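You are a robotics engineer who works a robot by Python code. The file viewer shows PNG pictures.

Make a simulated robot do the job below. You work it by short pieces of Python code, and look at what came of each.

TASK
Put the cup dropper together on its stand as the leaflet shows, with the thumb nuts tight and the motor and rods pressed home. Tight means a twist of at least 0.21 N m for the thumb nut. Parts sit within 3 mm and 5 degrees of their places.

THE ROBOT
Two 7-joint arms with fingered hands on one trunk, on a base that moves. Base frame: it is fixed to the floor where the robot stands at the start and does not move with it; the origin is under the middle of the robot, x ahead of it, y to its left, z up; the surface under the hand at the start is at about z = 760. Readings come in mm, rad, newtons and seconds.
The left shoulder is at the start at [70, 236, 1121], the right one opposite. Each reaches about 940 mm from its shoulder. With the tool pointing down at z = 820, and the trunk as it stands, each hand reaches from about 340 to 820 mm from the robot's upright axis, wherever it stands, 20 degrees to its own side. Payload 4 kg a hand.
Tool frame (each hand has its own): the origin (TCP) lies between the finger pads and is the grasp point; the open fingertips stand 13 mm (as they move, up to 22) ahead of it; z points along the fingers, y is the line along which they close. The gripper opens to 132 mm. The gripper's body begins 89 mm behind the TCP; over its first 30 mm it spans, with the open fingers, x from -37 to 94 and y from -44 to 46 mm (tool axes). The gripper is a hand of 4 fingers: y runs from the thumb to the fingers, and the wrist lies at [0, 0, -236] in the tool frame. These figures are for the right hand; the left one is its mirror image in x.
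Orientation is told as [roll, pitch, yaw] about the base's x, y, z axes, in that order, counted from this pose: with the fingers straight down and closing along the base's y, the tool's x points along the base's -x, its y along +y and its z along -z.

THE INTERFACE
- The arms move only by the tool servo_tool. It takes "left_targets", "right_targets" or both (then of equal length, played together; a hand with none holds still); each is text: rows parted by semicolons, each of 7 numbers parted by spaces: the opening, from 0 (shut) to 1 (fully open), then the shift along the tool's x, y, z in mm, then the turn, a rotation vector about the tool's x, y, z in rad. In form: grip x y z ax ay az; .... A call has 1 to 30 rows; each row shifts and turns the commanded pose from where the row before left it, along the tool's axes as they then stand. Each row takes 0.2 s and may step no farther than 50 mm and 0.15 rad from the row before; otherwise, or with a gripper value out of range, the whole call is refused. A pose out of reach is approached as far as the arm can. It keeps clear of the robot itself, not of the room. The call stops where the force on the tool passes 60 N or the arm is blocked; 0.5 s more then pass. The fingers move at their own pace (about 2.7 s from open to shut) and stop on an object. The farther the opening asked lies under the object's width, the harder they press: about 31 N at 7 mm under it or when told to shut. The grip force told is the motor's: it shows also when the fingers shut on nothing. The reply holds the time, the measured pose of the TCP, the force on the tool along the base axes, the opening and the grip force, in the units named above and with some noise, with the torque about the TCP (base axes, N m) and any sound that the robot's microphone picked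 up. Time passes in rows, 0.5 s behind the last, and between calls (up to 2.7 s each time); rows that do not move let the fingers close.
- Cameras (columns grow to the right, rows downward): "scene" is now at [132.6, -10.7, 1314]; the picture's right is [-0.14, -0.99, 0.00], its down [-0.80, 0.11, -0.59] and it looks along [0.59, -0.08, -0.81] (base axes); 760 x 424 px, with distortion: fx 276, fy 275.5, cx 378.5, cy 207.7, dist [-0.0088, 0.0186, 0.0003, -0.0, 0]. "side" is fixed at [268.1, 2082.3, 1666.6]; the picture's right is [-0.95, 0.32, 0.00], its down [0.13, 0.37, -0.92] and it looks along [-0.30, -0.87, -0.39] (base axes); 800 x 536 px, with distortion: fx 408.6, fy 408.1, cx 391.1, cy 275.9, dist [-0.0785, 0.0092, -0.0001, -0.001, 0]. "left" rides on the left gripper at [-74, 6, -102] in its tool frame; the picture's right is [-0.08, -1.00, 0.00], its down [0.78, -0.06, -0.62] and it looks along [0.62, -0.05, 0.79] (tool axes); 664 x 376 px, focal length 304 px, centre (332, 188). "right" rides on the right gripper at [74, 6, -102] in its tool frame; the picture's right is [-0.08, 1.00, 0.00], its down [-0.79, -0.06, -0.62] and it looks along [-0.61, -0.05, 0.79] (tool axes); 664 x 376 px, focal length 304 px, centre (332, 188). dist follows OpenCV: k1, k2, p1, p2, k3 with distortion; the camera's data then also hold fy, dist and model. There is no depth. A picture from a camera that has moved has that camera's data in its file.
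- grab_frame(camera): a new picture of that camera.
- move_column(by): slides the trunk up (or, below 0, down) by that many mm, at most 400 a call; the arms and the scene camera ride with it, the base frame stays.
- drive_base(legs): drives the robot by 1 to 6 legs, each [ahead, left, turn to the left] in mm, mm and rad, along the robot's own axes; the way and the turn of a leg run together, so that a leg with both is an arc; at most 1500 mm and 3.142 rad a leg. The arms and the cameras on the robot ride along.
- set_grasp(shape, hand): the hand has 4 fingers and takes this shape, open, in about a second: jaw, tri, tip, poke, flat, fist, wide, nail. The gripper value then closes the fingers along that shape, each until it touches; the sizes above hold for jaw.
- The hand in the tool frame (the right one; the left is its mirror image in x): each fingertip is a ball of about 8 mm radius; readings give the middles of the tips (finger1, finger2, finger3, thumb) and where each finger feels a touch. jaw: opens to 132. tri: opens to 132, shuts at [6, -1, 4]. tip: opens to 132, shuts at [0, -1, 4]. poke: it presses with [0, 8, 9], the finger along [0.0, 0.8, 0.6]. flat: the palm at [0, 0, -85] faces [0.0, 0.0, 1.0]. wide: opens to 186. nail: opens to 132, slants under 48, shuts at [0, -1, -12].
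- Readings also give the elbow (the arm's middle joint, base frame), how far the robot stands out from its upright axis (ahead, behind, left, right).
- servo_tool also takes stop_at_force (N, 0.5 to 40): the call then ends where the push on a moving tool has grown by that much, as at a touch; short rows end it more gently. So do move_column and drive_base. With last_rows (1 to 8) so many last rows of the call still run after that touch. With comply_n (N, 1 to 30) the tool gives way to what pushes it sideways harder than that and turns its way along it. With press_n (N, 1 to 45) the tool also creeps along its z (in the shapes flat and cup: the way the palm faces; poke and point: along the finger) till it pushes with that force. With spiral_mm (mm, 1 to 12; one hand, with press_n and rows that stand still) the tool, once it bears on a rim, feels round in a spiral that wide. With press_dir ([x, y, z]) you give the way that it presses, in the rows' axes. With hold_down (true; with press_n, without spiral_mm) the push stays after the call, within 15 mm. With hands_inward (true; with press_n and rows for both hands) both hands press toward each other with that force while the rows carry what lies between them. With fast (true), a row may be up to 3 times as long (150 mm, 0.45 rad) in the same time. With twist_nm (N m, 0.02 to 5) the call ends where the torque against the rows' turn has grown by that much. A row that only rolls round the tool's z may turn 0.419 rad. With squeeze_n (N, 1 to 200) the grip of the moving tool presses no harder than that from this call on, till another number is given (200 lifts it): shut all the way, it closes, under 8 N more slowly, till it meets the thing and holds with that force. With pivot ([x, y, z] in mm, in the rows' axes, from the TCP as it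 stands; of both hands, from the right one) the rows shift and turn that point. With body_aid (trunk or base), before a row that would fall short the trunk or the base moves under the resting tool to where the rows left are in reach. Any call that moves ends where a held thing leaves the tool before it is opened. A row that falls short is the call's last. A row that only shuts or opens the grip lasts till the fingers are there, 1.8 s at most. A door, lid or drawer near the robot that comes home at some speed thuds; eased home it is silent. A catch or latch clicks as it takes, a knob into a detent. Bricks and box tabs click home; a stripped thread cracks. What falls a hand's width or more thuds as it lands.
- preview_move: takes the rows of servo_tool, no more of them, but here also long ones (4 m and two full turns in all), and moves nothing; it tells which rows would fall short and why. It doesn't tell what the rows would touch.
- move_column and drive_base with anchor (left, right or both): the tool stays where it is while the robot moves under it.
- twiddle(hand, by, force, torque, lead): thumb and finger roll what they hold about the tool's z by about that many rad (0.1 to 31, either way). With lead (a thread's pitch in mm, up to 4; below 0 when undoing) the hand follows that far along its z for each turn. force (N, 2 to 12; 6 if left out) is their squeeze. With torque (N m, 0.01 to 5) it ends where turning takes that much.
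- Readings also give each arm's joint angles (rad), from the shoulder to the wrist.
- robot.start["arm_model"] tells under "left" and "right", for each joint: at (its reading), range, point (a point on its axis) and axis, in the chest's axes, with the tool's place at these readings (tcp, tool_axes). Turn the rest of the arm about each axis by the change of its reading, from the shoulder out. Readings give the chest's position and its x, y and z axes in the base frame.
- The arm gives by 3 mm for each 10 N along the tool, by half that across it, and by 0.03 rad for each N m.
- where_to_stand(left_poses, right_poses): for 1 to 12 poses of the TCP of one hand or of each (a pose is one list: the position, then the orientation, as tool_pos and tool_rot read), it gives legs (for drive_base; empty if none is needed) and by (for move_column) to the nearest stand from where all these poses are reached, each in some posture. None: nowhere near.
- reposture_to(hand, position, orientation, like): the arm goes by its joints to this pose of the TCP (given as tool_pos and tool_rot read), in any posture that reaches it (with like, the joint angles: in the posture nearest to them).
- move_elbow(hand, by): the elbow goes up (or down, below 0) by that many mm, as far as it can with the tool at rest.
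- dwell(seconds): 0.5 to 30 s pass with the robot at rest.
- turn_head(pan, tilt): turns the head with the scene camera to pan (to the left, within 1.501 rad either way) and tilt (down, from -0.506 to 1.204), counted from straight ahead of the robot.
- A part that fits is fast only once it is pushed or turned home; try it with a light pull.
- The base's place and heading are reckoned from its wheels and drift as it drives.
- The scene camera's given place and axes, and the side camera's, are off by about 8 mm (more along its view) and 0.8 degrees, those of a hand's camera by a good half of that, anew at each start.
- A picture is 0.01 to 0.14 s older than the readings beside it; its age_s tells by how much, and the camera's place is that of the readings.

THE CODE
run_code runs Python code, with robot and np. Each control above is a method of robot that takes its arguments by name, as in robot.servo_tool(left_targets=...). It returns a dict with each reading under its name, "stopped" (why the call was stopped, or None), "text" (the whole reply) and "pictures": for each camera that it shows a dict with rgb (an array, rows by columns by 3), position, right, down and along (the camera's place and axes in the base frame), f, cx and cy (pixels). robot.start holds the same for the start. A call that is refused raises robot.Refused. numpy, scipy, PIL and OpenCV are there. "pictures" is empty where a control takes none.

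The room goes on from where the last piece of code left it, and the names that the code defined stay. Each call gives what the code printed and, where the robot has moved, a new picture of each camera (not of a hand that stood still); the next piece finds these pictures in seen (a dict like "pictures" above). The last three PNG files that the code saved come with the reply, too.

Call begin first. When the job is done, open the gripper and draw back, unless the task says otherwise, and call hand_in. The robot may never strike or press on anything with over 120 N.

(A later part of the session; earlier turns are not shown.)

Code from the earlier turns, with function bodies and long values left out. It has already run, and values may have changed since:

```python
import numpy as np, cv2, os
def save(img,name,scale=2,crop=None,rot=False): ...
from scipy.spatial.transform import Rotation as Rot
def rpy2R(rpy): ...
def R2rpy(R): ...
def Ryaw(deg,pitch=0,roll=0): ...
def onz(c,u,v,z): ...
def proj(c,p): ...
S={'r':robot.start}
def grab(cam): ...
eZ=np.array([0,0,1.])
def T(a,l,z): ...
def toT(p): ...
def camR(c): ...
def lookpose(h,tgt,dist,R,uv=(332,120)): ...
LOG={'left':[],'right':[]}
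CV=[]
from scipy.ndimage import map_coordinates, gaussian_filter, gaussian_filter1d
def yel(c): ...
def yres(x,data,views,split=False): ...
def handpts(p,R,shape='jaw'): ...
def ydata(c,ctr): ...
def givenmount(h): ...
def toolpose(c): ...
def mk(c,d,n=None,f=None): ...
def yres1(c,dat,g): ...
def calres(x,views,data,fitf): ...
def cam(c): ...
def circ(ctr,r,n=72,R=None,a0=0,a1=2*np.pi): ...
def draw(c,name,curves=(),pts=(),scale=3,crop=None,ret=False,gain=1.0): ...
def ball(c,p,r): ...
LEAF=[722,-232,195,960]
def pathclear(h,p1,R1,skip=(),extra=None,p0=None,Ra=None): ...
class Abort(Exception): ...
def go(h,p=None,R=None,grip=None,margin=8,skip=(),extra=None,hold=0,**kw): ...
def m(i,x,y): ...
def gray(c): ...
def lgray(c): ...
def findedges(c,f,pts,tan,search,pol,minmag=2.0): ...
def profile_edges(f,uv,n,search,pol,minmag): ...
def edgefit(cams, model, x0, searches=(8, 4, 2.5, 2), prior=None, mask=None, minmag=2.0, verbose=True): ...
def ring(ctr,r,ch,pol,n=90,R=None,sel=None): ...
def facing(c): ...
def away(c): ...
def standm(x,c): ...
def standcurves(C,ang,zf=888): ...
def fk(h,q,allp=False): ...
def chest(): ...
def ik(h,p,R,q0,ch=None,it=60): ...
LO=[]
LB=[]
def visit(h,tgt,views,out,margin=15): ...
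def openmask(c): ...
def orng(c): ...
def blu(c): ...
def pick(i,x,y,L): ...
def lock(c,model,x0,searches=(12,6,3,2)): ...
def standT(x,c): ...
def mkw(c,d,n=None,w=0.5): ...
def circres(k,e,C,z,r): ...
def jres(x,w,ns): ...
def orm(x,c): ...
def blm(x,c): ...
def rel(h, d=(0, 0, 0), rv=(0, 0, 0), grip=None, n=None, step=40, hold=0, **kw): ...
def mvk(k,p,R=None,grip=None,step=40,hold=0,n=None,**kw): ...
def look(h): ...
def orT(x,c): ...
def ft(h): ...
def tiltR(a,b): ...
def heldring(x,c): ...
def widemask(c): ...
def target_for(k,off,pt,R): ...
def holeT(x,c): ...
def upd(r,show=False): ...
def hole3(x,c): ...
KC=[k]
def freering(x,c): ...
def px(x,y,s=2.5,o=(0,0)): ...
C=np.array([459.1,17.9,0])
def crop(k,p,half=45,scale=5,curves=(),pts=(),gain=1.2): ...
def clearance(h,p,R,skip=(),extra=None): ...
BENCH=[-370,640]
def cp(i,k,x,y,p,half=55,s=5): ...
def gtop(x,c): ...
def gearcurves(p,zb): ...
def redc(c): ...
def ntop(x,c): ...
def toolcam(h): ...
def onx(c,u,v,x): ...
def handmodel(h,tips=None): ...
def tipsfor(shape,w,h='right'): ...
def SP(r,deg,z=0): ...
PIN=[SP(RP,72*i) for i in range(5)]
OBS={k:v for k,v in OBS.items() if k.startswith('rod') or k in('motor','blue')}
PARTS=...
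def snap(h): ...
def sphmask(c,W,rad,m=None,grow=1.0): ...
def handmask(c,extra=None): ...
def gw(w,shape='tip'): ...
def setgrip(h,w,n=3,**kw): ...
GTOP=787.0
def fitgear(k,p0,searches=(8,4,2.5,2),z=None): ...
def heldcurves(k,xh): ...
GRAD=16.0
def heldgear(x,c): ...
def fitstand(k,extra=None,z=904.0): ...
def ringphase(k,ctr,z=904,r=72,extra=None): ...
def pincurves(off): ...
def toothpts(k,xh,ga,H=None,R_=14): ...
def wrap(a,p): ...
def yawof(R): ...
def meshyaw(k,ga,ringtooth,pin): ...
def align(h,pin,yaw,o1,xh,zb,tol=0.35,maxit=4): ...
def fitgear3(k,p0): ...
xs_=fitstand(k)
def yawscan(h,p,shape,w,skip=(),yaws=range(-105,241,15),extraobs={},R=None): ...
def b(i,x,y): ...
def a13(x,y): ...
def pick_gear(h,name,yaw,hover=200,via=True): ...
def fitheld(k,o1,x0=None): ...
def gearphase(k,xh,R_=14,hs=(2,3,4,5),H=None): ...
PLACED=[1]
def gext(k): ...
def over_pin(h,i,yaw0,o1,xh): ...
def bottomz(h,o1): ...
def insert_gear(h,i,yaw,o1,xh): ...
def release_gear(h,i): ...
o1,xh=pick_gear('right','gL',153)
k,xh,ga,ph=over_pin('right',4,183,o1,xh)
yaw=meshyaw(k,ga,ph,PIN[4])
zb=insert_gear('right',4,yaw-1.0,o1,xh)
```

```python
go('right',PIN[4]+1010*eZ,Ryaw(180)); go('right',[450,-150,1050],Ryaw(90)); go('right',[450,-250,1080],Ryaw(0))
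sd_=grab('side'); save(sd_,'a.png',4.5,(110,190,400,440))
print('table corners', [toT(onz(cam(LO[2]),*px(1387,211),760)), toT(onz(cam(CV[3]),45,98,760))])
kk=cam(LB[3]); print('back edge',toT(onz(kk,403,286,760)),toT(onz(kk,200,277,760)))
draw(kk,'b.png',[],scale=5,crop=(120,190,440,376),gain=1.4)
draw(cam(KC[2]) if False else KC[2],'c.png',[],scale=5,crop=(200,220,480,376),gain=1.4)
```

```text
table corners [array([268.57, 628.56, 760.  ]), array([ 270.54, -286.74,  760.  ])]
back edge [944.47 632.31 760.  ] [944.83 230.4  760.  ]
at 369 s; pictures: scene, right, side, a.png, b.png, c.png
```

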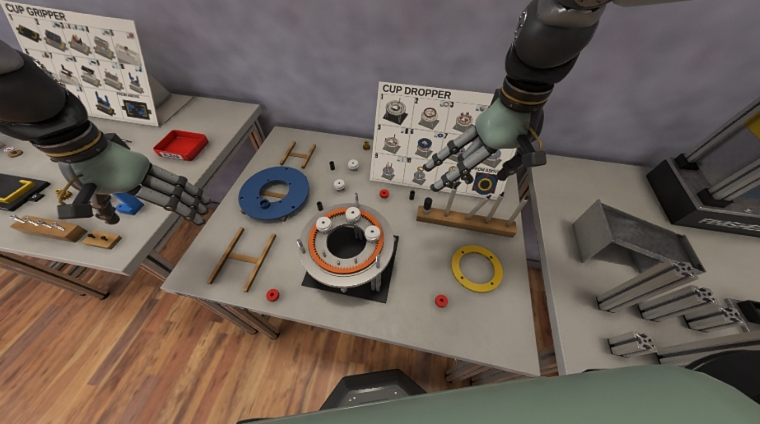

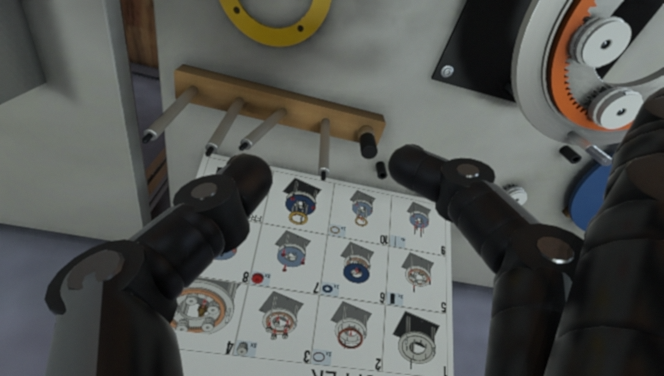

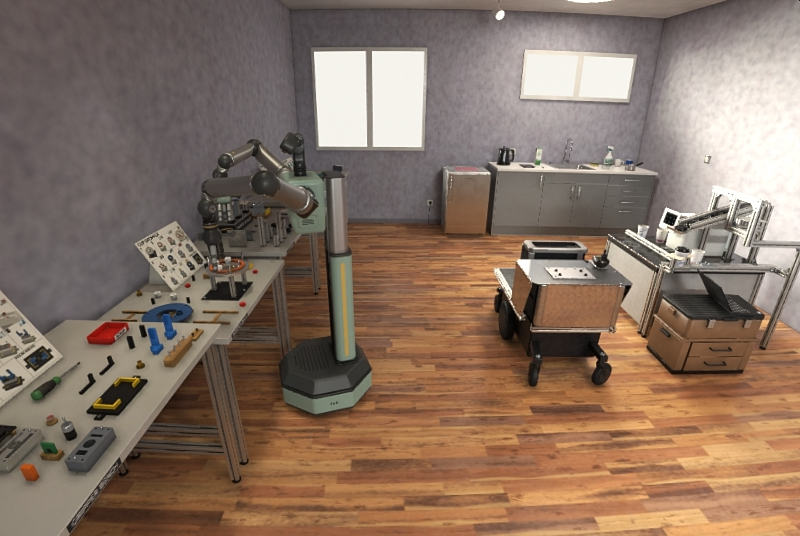

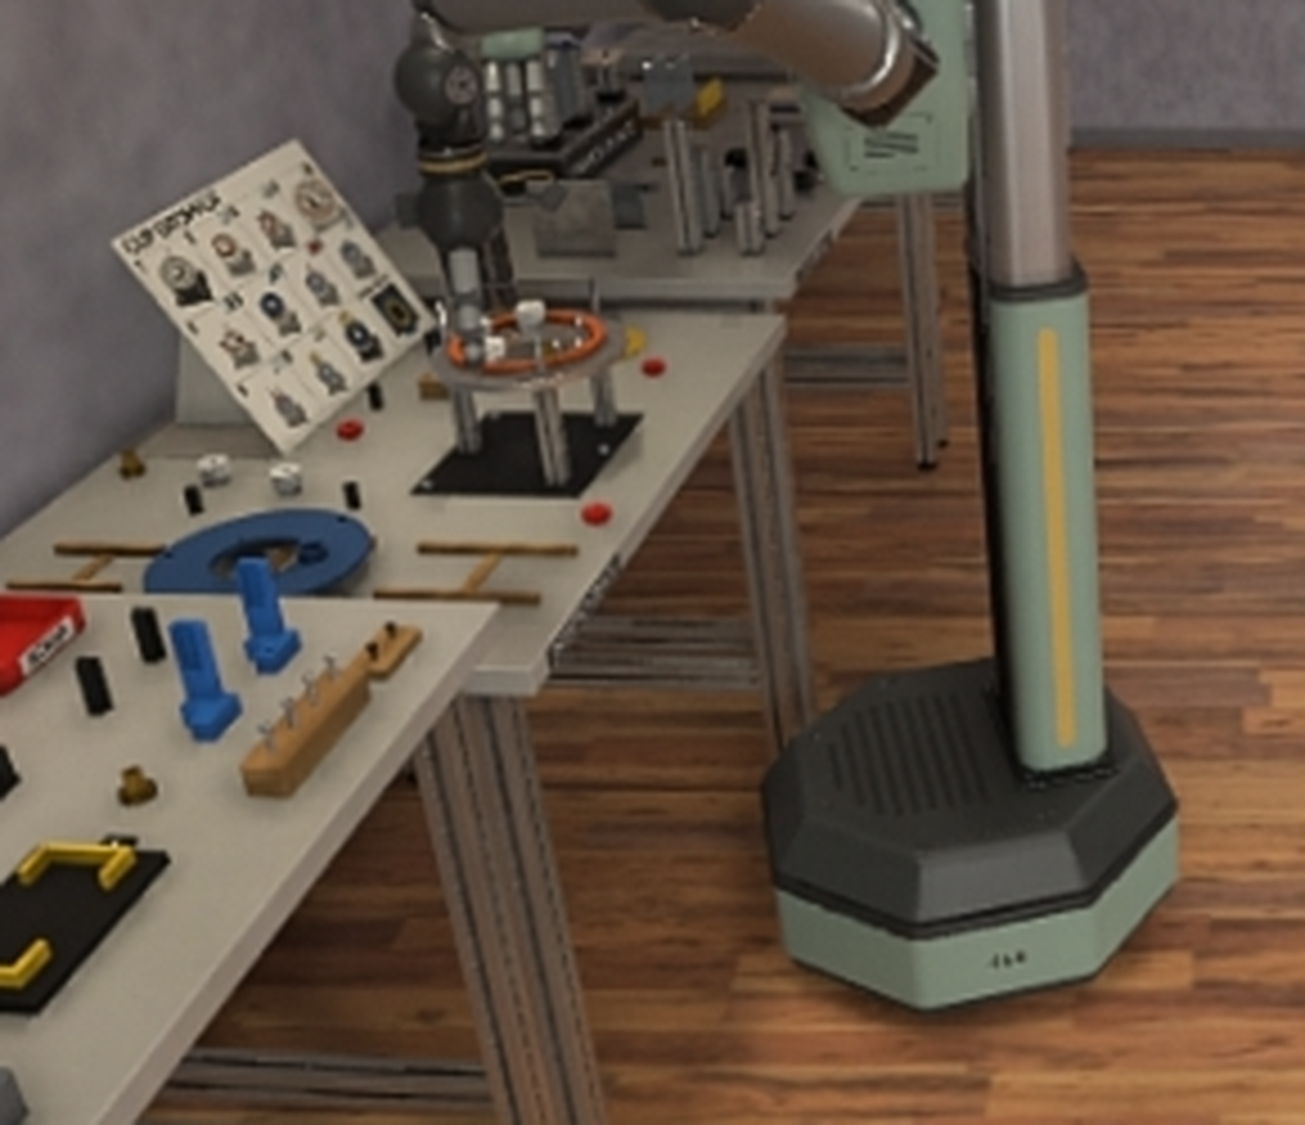

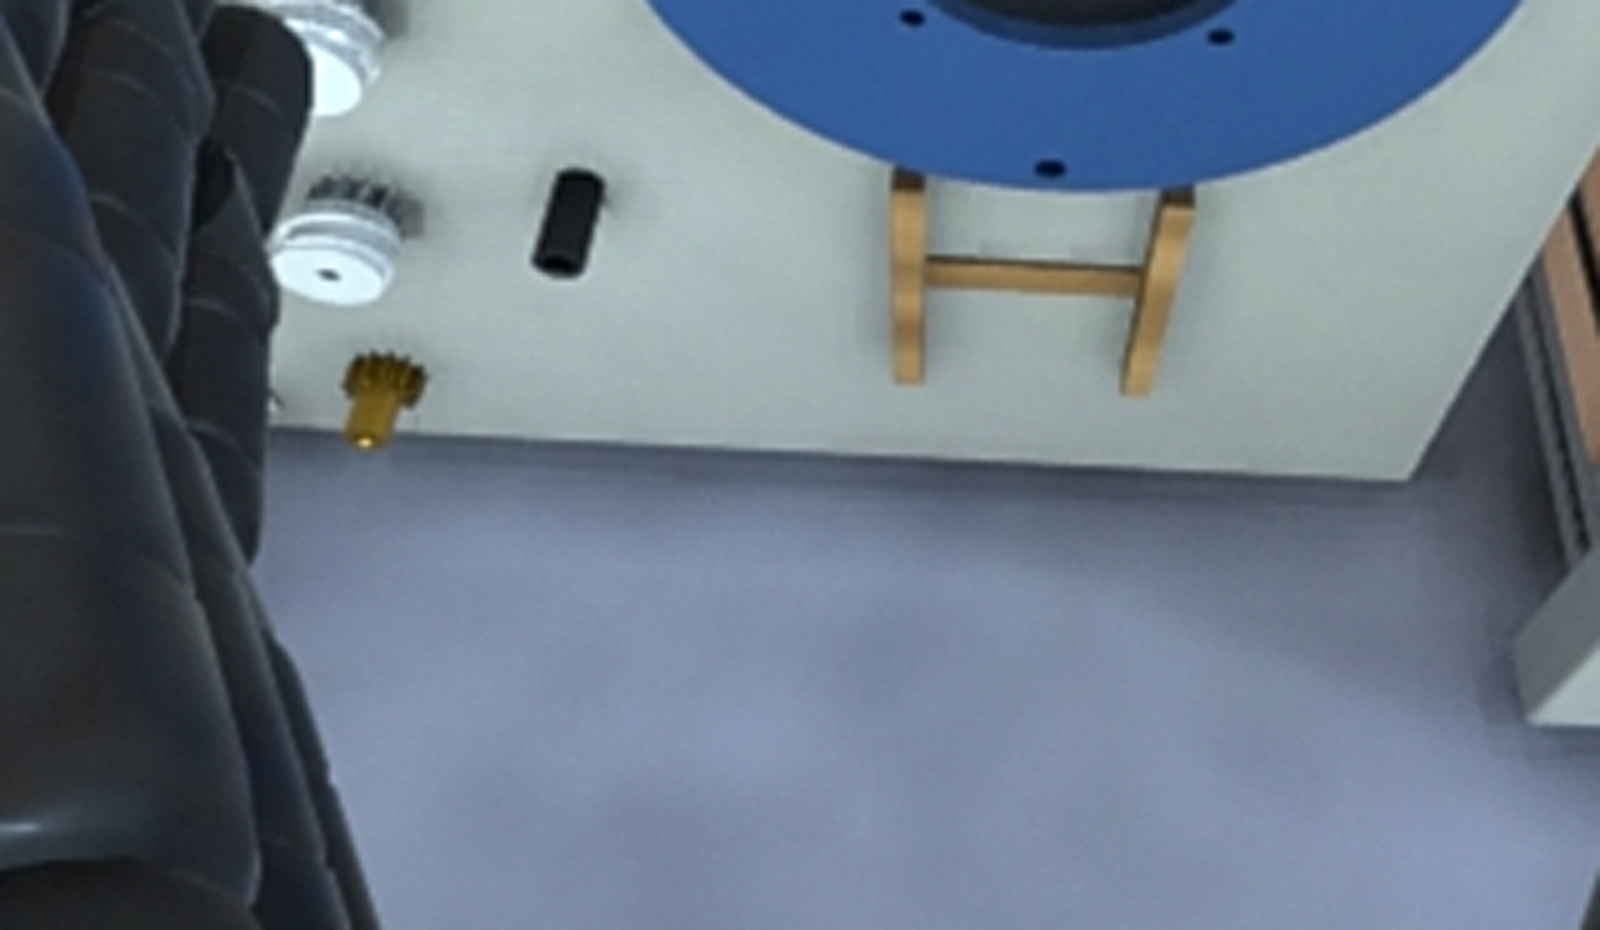

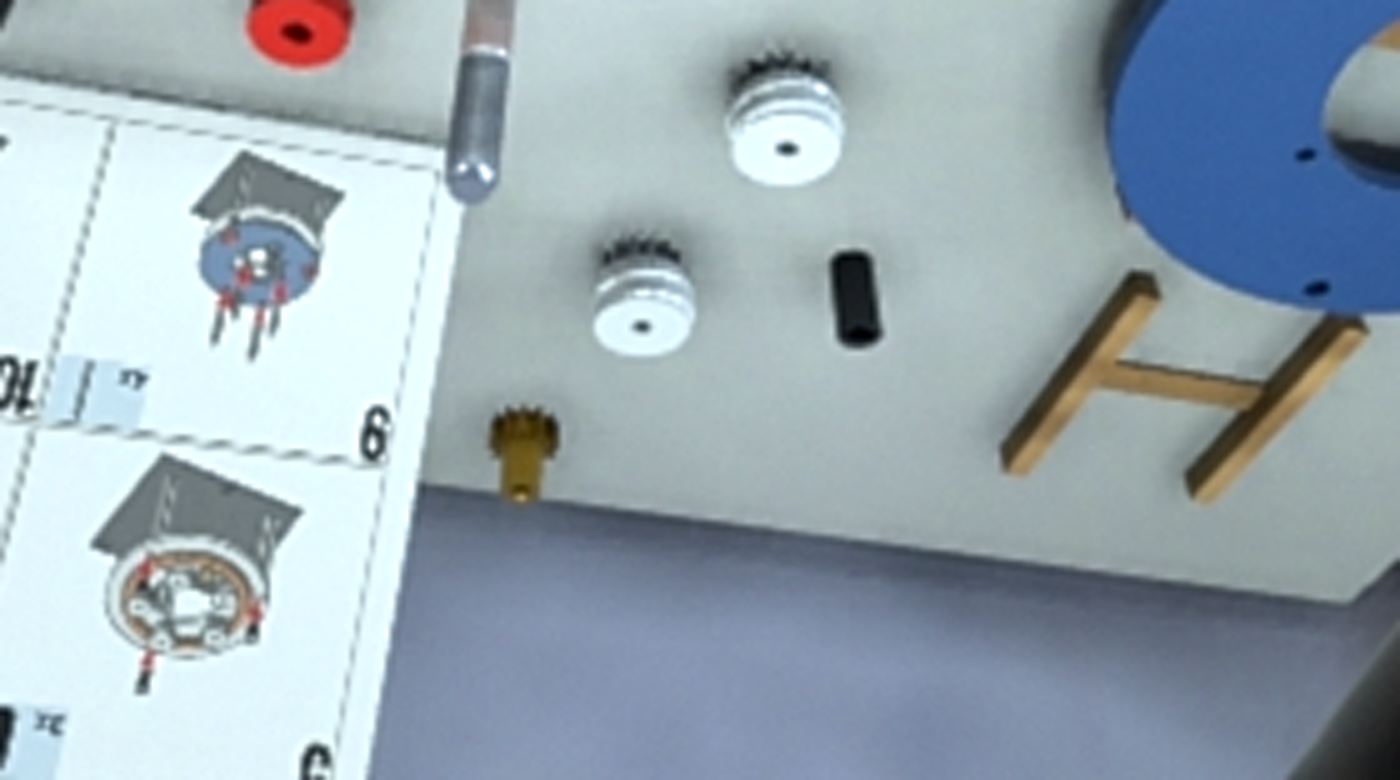

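```python
BENCH[:]=[-370,680]; LEAF[3]=962
WC={'R':np.eye(3),'t':np.zeros(3)}   # reading frame -> my fixed frame (takes up wheel drift)
def W_(p): return WC['R']@np.array(p,float)+WC['t']
def pose(h):
    r=S['r']; return W_(r[h+'_tool_pos']),WC['R']@rpy2R(r[h+'_tool_rot'])
def chest():
    r=S['r']; return W_(r['chest position']),WC['R']@np.array(r['chest axes']).T
def st(h):
    r=S['r']; p,R=pose(h)
    print(h,'t',r['t'],'pos',p.round(1),'rot',np.degrees(R2rpy(R)).round(1),'F',r[h+'_wrist_force'],'M',r[h+'_moment'],'w',r[h+'_gripper_width'],'gf',r[h+'_finger_force'])
def snap(h):
    r=upd(robot.dwell(seconds=0.5)); c=dict(grab(h)); c['h']=h; c['tp'],c['tR']=pose(h); c['tips']=np.array(r[h+'_fingertips'])
    c['position']=W_(c['position'])
    for a in ('right','down','along'): c[a]=WC['R']@np.array(c[a],float)
    LOG[h].append((c['tp'],c['tR'],np.array(c['position']),camR(c)))
    return c
def drive_to(a,l,head,turn_first=False):
    x,y,th=S['r']['robot x, y, heading']; p=W_([x,y,0]); th+=np.arctan2(WC['R'][1,0],WC['R'][0,0]); d=T(a,l,0)-p; dth=np.radians(head)-th
    if turn_first: th2=th+dth
    else: th2=th
    leg=[float(d[0]*np.cos(th2)+d[1]*np.sin(th2)),float(-d[0]*np.sin(th2)+d[1]*np.cos(th2)),0]
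    legs=[[0,0,float(dth)],leg] if turn_first else [leg,[0,0,float(dth)]]
    legs=[g for g in legs if np.linalg.norm(g[:2])>3 or abs(g[2])>0.01]; print(legs)
    r=upd(robot.drive_base(legs=legs)); print(r['robot x, y, heading'],toT(W_([*r['robot x, y, heading'][:2],0])))
    return r
go('left',[440,330,1060],Ryaw(180))
r=drive_to(130,150,-45); st('left'); st('right')
```

```text
[[178.31203493552476, 97.52306871974999, 0], [0, 0, -0.7863981633974483]]
[179.8, 96.3, -0.774] [137.34 150.79   0.  ]
left t 373.5 pos [ 725.5   21.6 1060. ] rot [ -0.1  -0.1 135.2] F [-2.0, -0.4, 0.0] M [-0.02, -0.04, 0.01] w 131.3 gf 0.1
right t 373.5 pos [ 327.1 -396.4 1081.7] rot [  0.1  -0.3 -44.3] F [0.8, -0.4, 0.5] M [-0.01, -0.04, -0.01] w 44.5 gf 0.1
at 373 s; pictures: scene, right, left, side
```

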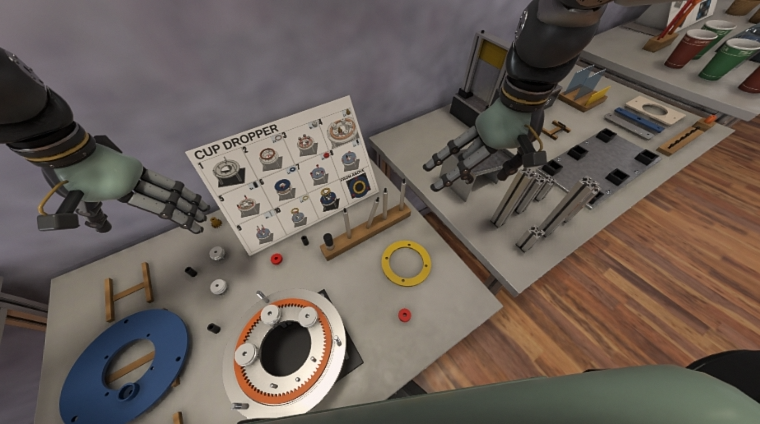

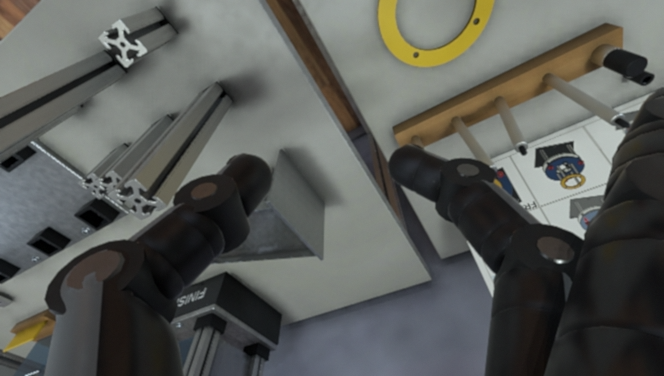

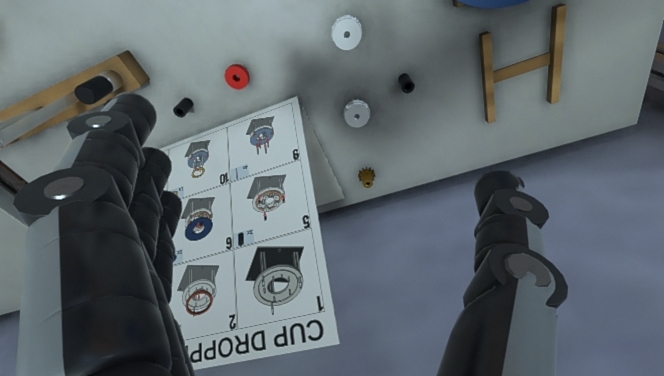

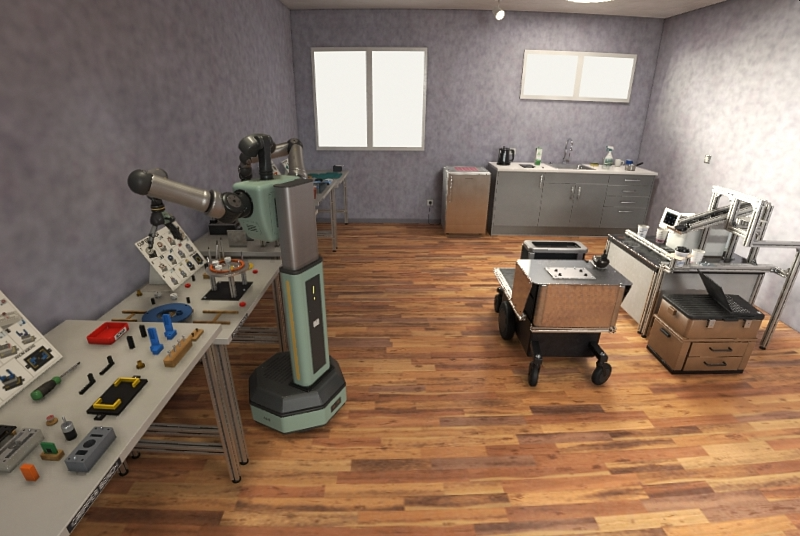

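```python
YW=np.array([408.1,-309.96])
def fityellow(k,z=766.5):
    def mdl(x,c): return [ring(np.array([x[0],x[1],z]),65.4,yelw,-1,n=90,sel=away(c)),ring(np.array([x[0],x[1],z]),45.7,yelw,1,n=60,sel=facing(c))]
    return edgefit([k],mdl,YW,(14,7,3,2),mask=handmask)
def yelw(c): return 60*yel(c)
def fitstand(k,extra=None,z=904.0,searches=(5,3,2)):
    def mdl(x,c): return [ring(np.array([x[0],x[1],z+x[2]]),84.1,orng,-1,n=140,sel=away(c))]
    return edgefit([k],mdl,[C[0],C[1],0],searches,mask=lambda c:handmask(c,extra),prior=lambda x:[x[2]/0.5],minmag=4,verbose=True)
def register(obs,true):
    A=np.array(obs,float)[:,:2];B=np.array(true,float)[:,:2]; a=A-A.mean(0);b=B-B.mean(0)
    th=np.arctan2((a[:,0]*b[:,1]-a[:,1]*b[:,0]).sum(),(a*b).sum()); R=Rot.from_rotvec([0,0,th]).as_matrix(); t=np.append(B.mean(0),0)-R@np.append(A.mean(0),0)
    print('shift',B-A,'turn',np.degrees(th),'resid',(A@R[:2,:2].T+t[:2]-B).round(2).tolist())
    WC['t']=R@WC['t']+t; WC['R']=R@WC['R']
obs=[];tru=[]
go('right',lookpose('right',[*YW,766],330,Ryaw(-30,5),(332,90)),Ryaw(-30,5),hold=2); k=look('right'); obs.append(fityellow(k)); tru.append(YW)
go('right',[420,-130,1040],Ryaw(20)); go('right',lookpose('right',C+904*eZ,250,Ryaw(60,5),(332,90)),Ryaw(60,5),hold=2); k=look('right')
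xs_=fitstand(k,gext(k)[2:],searches=(14,7,3,2)); obs.append(xs_[:2]); tru.append(C[:2]); print(xs_)
kl=look('left')
for n in ('g2','g3'): obs.append(fitgear(kl,[*PARTS[n],GTOP])[:2]); tru.append(PARTS[n])
register(obs,tru)
k=look('right'); draw(k,'a.png',pincurves(np.zeros(3))+sum([gearcurves(PIN[j]+921*eZ,894.5)[:2] for j in PLACED],[]),scale=2.5)
go('right',[400,-170,1050],Ryaw(0))
```

```text
n/med [(92, 0.21)]
Traceback (most recent call last):
  File "code65", line 17, in <module>
    go('right',[420,-130,1040],Ryaw(20)); go('right',lookpose('right',C+904*eZ,250,Ryaw(60,5),(332,90)),Ryaw(60,5),hold=2); k=look('right')
                                          ~~^^^^^^^^^^^^^^^^^^^^^^^^^^^^^^^^^^^^^^^^^^^^^^^^^^^^^^^^^^^^^^^^^^^^^^^^^^^^^^
  File "code20", line 43, in go
    if 'every row' not in t: raise Abort(t)
                             ^^^^^^^^^^^^^^
Abort: right hand would fall short: row 6 (row 6: the arm would meet the robot's body; short by 7.0 mm and 0.035 rad; the last pose is in reach with the trunk moved by 50.0 mm; with body_aid the robot looks for a place from which the rows are in reach)
at 378 s; pictures: scene, right, side
```

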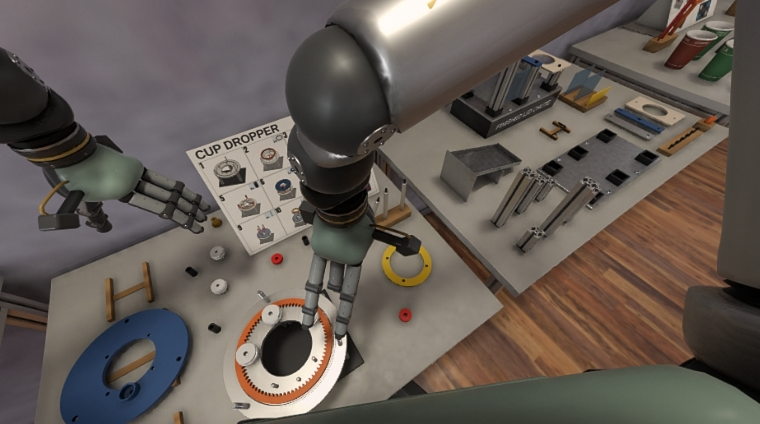

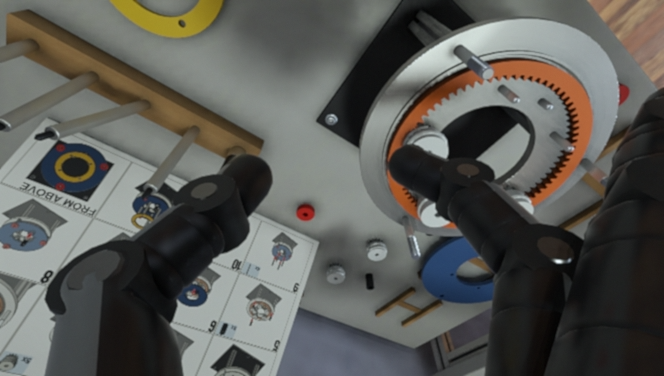

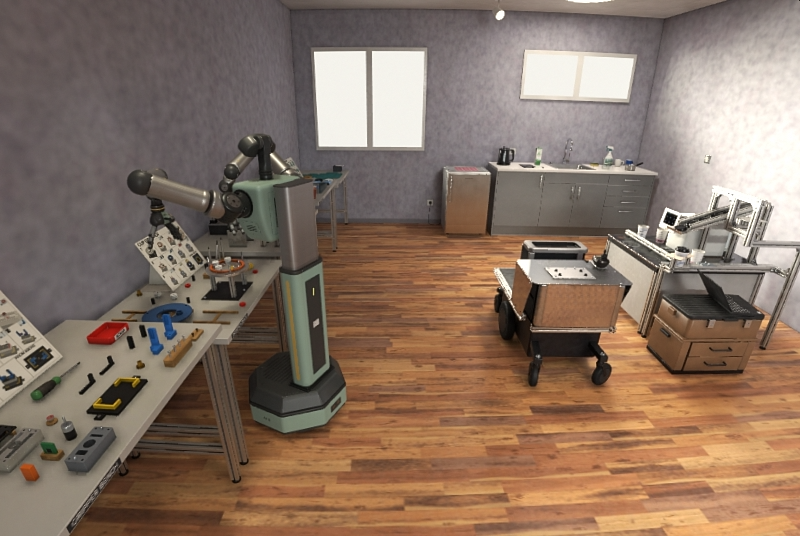

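```python
k=look('right')
xs_=fitstand(k,gext(k)[2:],searches=(10,6,3,2)); obs.append(xs_[:2]); tru.append(C[:2]); print(xs_)
kl=look('left')
for n in ('g2','g3'): obs.append(fitgear(kl,[*PARTS[n],GTOP])[:2]); tru.append(PARTS[n])
register(obs,tru)
k=look('right'); draw(k,'a.png',pincurves(np.zeros(3))+sum([gearcurves(PIN[j]+921*eZ,894.5)[:2] for j in PLACED],[]),scale=2.5)
go('right',[370,-250,1060],Ryaw(-20))
for n in ('g2','g3','s1'): print(n,yawscan('left',[*PARTS[n],785.5],'tip',52,(n,'table'),yaws=range(0,300,15)))
for a,l in ((609,199),(594,113),(600,260)): print(a,l,yawscan('left',T(a,l,785.5),'tip',52,('g2','table'),yaws=range(0,300,15)))
print([l for l in S['r']['text'].split('\n') if 'allow' in l]); print(S['r']['left_joint angles'])
```

```text
n/med [(54, 0.14)]
[459.87  19.33   0.06]
  n/med [(51, 0.13)]
  n/med [(39, 0.44)]
shift [[-2.22 -0.63]
 [-0.77 -1.43]
 [-1.9  -1.59]
 [12.61 12.31]] turn 0.5257261903061184 resid [[6.35, 1.03], [1.89, 2.27], [2.84, 4.98], [-11.08, -8.27]]
g2 0:-8(blue) 15:-8(blue) 30:-8(blue) 45:1(s3) 60:-6(s3) 75:3(s3) 90:24 105:40 120:43 135:31 150:25 165:19 180:1(leaf) 195:5(leaf) 210:-4(leaf) 225:-8(g3) 240:-1(g3) 255:-8(g3) 270:-8(s1) 285:5(s1)
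g3 0:-3(s1) 15:-4(s1) 30:0(g2) 45:-8(g2) 60:-1(g2) 75:-8(g2) 90:2(g2) 105:3(leaf) 120:-7(leaf) 135:-10(leaf) 150:-6(leaf) 165:-9(leaf) 180:-11(leaf) 195:-2(leaf) 210:7 225:-2(pn) 240:3(pn) 255:-13(leaf) 270:-17(leaf) 285:-5(leaf)
s1 0:-8(blue) 15:-8(blue) 30:-8(blue) 45:-8(blue) 60:-8(blue) 75:-1(g2) 90:-7(g2) 105:-3(g2) 120:-8(g2) 135:1(g3) 150:-8(g3) 165:-8(g3) 180:-8(g3) 195:-8(g3) 210:4(g3) 225:23 240:35 255:40 270:35 285:33
609 199 0:0(s3) 15:10 30:1(stand) 45:-10(stand) 60:-11(stand) 75:-10(stand) 90:-10(stand) 105:-10(stand) 120:-9(stand) 135:-8(stand) 150:-20(stand) 165:-24(stand) 180:-20(stand) 195:-8(stand) 210:5(n3) 225:-2(n3) 240:7 255:9 270:10 285:16
594 113 0:-1(stand) 15:-11(stand) 30:-11(stand) 45:-11(stand) 60:-11(stand) 75:-11(stand) 90:-10(stand) 105:-13(stand) 120:-24(stand) 135:-24(stand) 150:-24(stand) 165:-18(stand) 180:-1(stand) 195:-1(holder8) 210:3(s2) 225:1(s2) 240:-2(n3) 255:-2(n3) 270:-2(n3) 285:-2(n3)
600 260 0:-8(blue) 15:2(blue) 30:16 45:16 60:-7(stand) 75:-9(stand) 90:-9(stand) 105:-9(stand) 120:-9(stand) 135:-8(stand) 150:5(stand) 165:-7(stand) 180:-13(stand) 195:-11(stand) 210:-1(stand) 225:14 240:32 255:25 270:20 285:20
["right joints allow a turn about the tool's z of: [1.571, -4.363]"]
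[2.461, 1.0, -2.264, 2.105, -1.429, 0.424, 0.97]
at 381 s; pictures: scene, right, side, a.png
```

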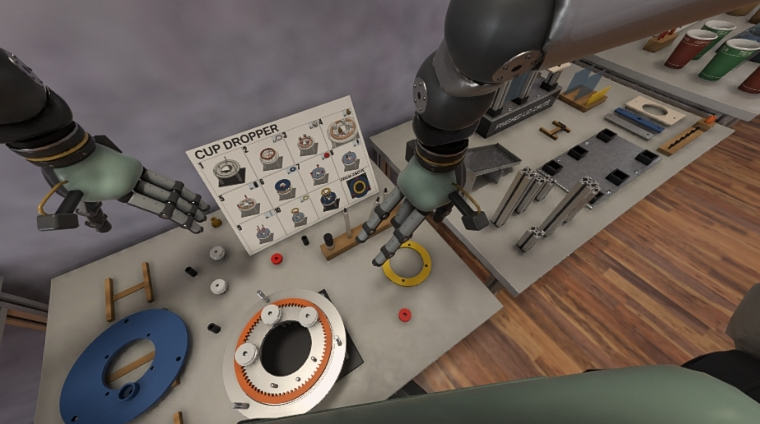

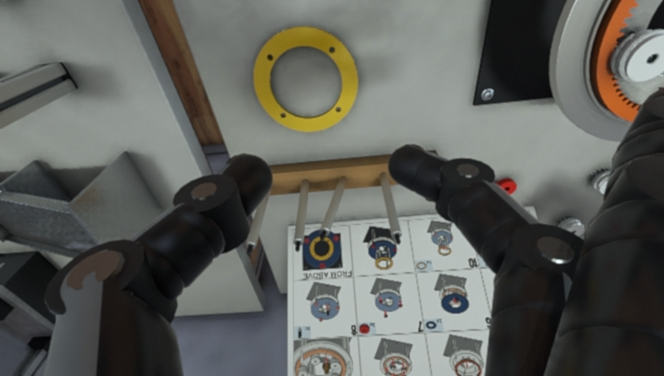

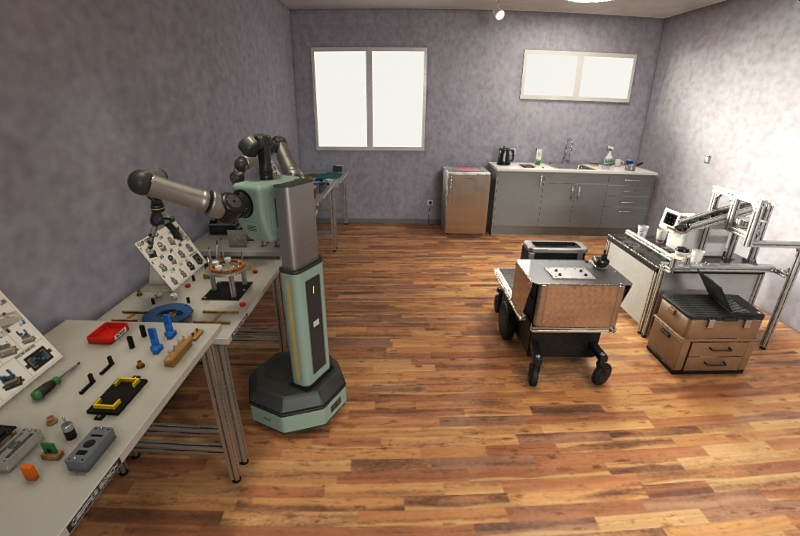

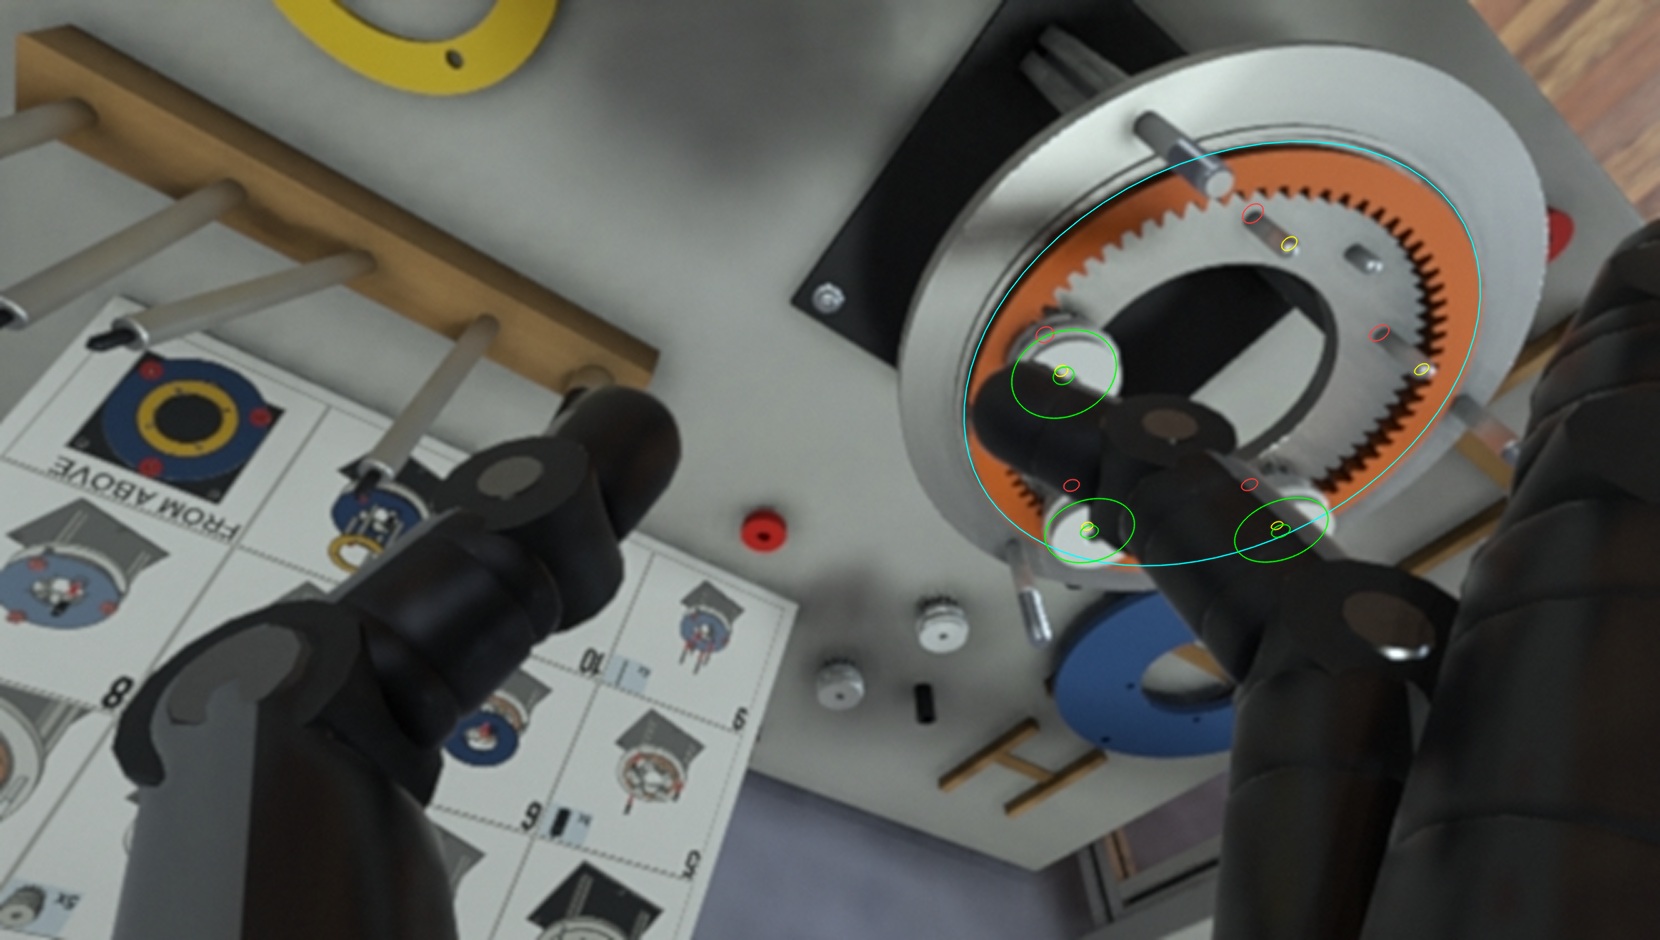

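```python
WC={'R':np.eye(3),'t':np.zeros(3)}; register(obs[:3],tru[:3])
def fitgear(k,p0,searches=(8,4,2.5,2),z=None,rad=7):
    z=GTOP if z is None else z
    def mdl(x,c): P_=np.array([x[0],x[1],z]); return [ring(P_,GRAD,gray,0,n=48,sel=away(c)),ring(P_,3.4,lgray,1,n=24)]
    P0=np.array([p0[0],p0[1],z]); s=304.3/((P0-k['position'])@k['along'])
    u,v=proj(k,P0); g=np.log(gray(k)+8); d=gaussian_filter(g,4.5*s)-gaussian_filter(g,1.6*s)
    yy,xx=np.mgrid[:376,:664]; d[(xx-u)**2+(yy-v)**2>(rad*s)**2]=-9; v,u=np.unravel_index(d.argmax(),d.shape)
    x=edgefit([k],mdl,onz(k,u,v,z)[:2],searches[1:],mask=handmask,verbose=False); return np.array([x[0],x[1],z])
kl=look('left')
for n in ('g2','g3'): print(n,fitgear(kl,PARTS[n]),PARTS[n])
old=dict(OBS)
spots={'g2':(405,-10),'g3':(480,-25),'pn':(555,-15),'s1':(594,113)}
for n in ('g2','g3','s1','pn'):
    OBS.pop(n); 
    print(n,'left',yawscan('left',T(*spots[n],785.5),'tip',50,('table',),yaws=range(0,360,15)))
    OBS['st'+n]=(T(*spots[n],0)[:2],old[n][1],old[n][2])
for n in ('g2','g3','pn','s1'):
    OBS.pop('st'+n); print(n,'right',yawscan('right',T(*spots[n],785.5),'tip',50,('table',)))
OBS.clear(); OBS.update(old)
for n,(a,l) in spots.items():
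    for y in (90,180,270):
        q,e,mg=ik('left',T(a,l,786),Ryaw(y),S['r']['left_joint angles']); print(n,y,q,round(e,3))
```

```text
shift [[-2.22 -0.63]
 [-0.77 -1.43]
 [-1.9  -1.59]] turn -0.1334683895297928 resid [[0.06, -0.3], [-0.62, 0.39], [0.55, -0.09]]
g2 [735.44  36.49 787.  ] [734.93  35.92]
g3 [820.55 -14.18 787.  ] [820.52 -14.65]
g2 left 0:-11(stand) 15:-9(stand) 30:-12(stand) 45:-23(stand) 60:-24(stand) 75:-22(stand) 90:-10(stand) 105:2(n2) 120:-2(n2) 135:2(n2) 150:-2(n2) 165:0(n2) 180:13 195:17 210:16 225:22 240:23 255:23 270:19 285:-2(stand) 300:-10(stand) 315:-11(stand) 330:-10(stand) 345:-11(stand)
g3 left 0:-9(stand) 15:-9(stand) 30:-8(stg2) 45:-8(stg2) 60:-4(stg2) 75:-8(stg2) 90:-6(stg2) 105:2(stand) 120:7 135:6 150:6 165:6 180:6 195:6 210:7 225:15 240:13 255:15 270:16 285:20 300:27 315:3(stand) 330:-9(stand) 345:-9(stand)
s1 left 0:-1(stand) 15:-11(stand) 30:-11(stand) 45:-11(stand) 60:-11(stand) 75:-11(stand) 90:-10(stand) 105:-13(stand) 120:-24(stand) 135:-24(stand) 150:-24(stand) 165:-18(stand) 180:-1(stand) 195:-1(holder8) 210:3(s2) 225:1(s2) 240:-2(n3) 255:-2(n3) 270:-2(n3) 285:-2(n3) 300:8 315:18 330:18 345:18
pn left 0:2(stand) 15:7 30:2(stand) 45:-2(stg3) 60:-8(stg3) 75:-7(stg3) 90:-8(stg3) 105:-8(stg3) 120:8 135:13 150:8 165:10 180:-7(holder5) 195:-9(rod0) 210:-8(rod0) 225:-8(holder5) 240:-11(motor) 255:-8(holder7) 270:-11(motor) 285:-11(motor) 300:-22(rod0) 315:-14(rod0) 330:5(rod0) 345:11
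g2 right -105:-24(stand) -90:-18(stand) -75:-4(stand) -60:-10(stand) -45:-11(stand) -30:-10(stand) -15:-11(stand) 0:-11(stand) 15:-9(stand) 30:9 45:15 60:13 75:15 90:18 105:2(n2) 120:-2(n2) 135:2(n2) 150:-2(n2) 165:0(n2) 180:13 195:11 210:-8(stg3) 225:-17(stand) 240:-24(stand)
g3 right -105:-3(stpn) -90:-8(stpn) -75:-6(stpn) -60:8 -45:3(stand) -30:-9(stand) -15:-9(stand) 0:-9(stand) 15:-9(stand) 30:-5(stand) 45:16 60:19 75:7 90:9 105:6 120:7 135:6 150:6 165:6 180:6 195:6 210:7 225:1(stpn) 240:-8(stpn)
pn right -105:-8(holder7) -90:-11(motor) -75:-11(motor) -60:-8(holder8) -45:11 -30:15 -15:11 0:2(stand) 15:7 30:2(stand) 45:7 60:4(holder7) 75:-3(motor) 90:-1(motor) 105:5(rod0) 120:-13(rod0) 135:-22(rod0) 150:-6(rod0) 165:10 180:-7(holder5) 195:-9(rod0) 210:-8(rod0) 225:-8(holder5) 240:-11(motor)
s1 right -105:-2(n3) -90:-2(n3) -75:-3(stand) -60:-19(stand) -45:-24(stand) -30:-24(stand) -15:-24(stand) 0:-11(stand) 15:-11(stand) 30:-11(stand) 45:-11(stand) 60:-11(stand) 75:-11(stand) 90:-10(stand) 105:1(stand) 120:18 135:18 150:1(holder8) 165:-3(motor) 180:0(holder8) 195:-1(holder8) 210:3(s2) 225:1(s2) 240:-2(n3)
g2 90 [ 1.56 -0.03 -2.06  1.98 -1.12 -0.2   1.18] 0.0
g2 180 [ 1.52 -0.01 -2.02  1.98 -1.17 -0.22  2.73] 0.0
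g2 270 [ 1.11  0.06 -1.64  1.97 -1.47 -0.57  3.  ] 1.224
g3 90 [ 1.58  0.07 -2.06  1.84 -1.1  -0.12  0.95] 0.0
g3 180 [ 1.54  0.09 -2.02  1.83 -1.14 -0.14  2.5 ] 0.0
g3 270 [ 1.09  0.15 -1.49  1.79 -1.47 -0.56  3.  ] 0.935
pn 90 [ 1.58  0.19 -2.05  1.73 -1.1  -0.07  0.73] 0.0
pn 180 [ 1.55  0.2  -2.02  1.72 -1.12 -0.08  2.28] 0.0
pn 270 [ 1.09  0.25 -1.39  1.65 -1.47 -0.52  3.  ] 0.679
s1 90 [ 1.56  0.59 -2.05  1.96 -1.12 -0.19  0.54] 0.0
s1 180 [ 1.55  0.59 -2.04  1.96 -1.13 -0.19  2.11] 0.0
s1 270 [ 1.1   0.65 -1.43  1.91 -1.47 -0.42  3.  ] 0.555
at 381 s; pictures: scene, side
```

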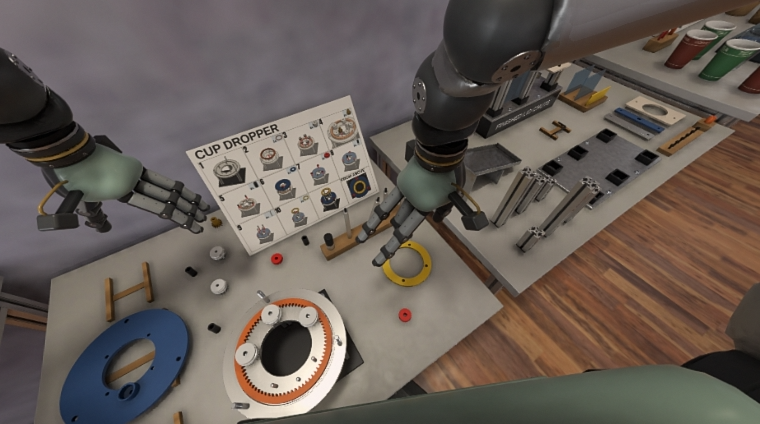

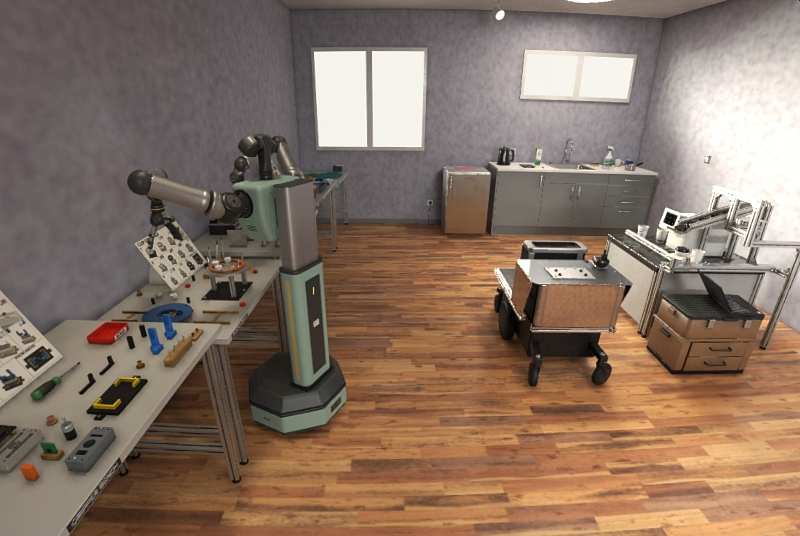

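```python
go('left',[*PARTS['g2'],1020],Ryaw(112))
o1,xh=pick_gear('left','g2',112)
rel('left',(0,0,190),step=25); st('left')
```

```text
clear (40.4, 's1')
before [-1.11 -0.5  -0.88]
before [-0.34  0.21 -1.55]
left t 395.2 pos [735.4  34.7 785.9] rot [ -0.1  -0.2 112.1] F [-0.1, 0.2, -0.4] M [0.0, 0.01, 0.0] w 30.2 gf 7.8
closed [ 0.04 -1.16 -1.6 ] tooth 188.0717696647035
held [ 0.09 -0.92 -1.65] [-0.  0.]
left t 397.3 pos [734.9  37.5 816.5] rot [ -0.1  -0.2 112.1] F [-0.2, -0.3, -0.2] M [-0.04, 0.0, 0.0] w 30.2 gf 8.2
left t 399.3 pos [ 735.1   37.9 1005.7] rot [ -0.1   0.2 112.1] F [-0.3, 0.1, -0.8] M [0.01, -0.02, 0.0] w 29.8 gf 8.3
at 399 s; pictures: scene, left, side, a.png
```

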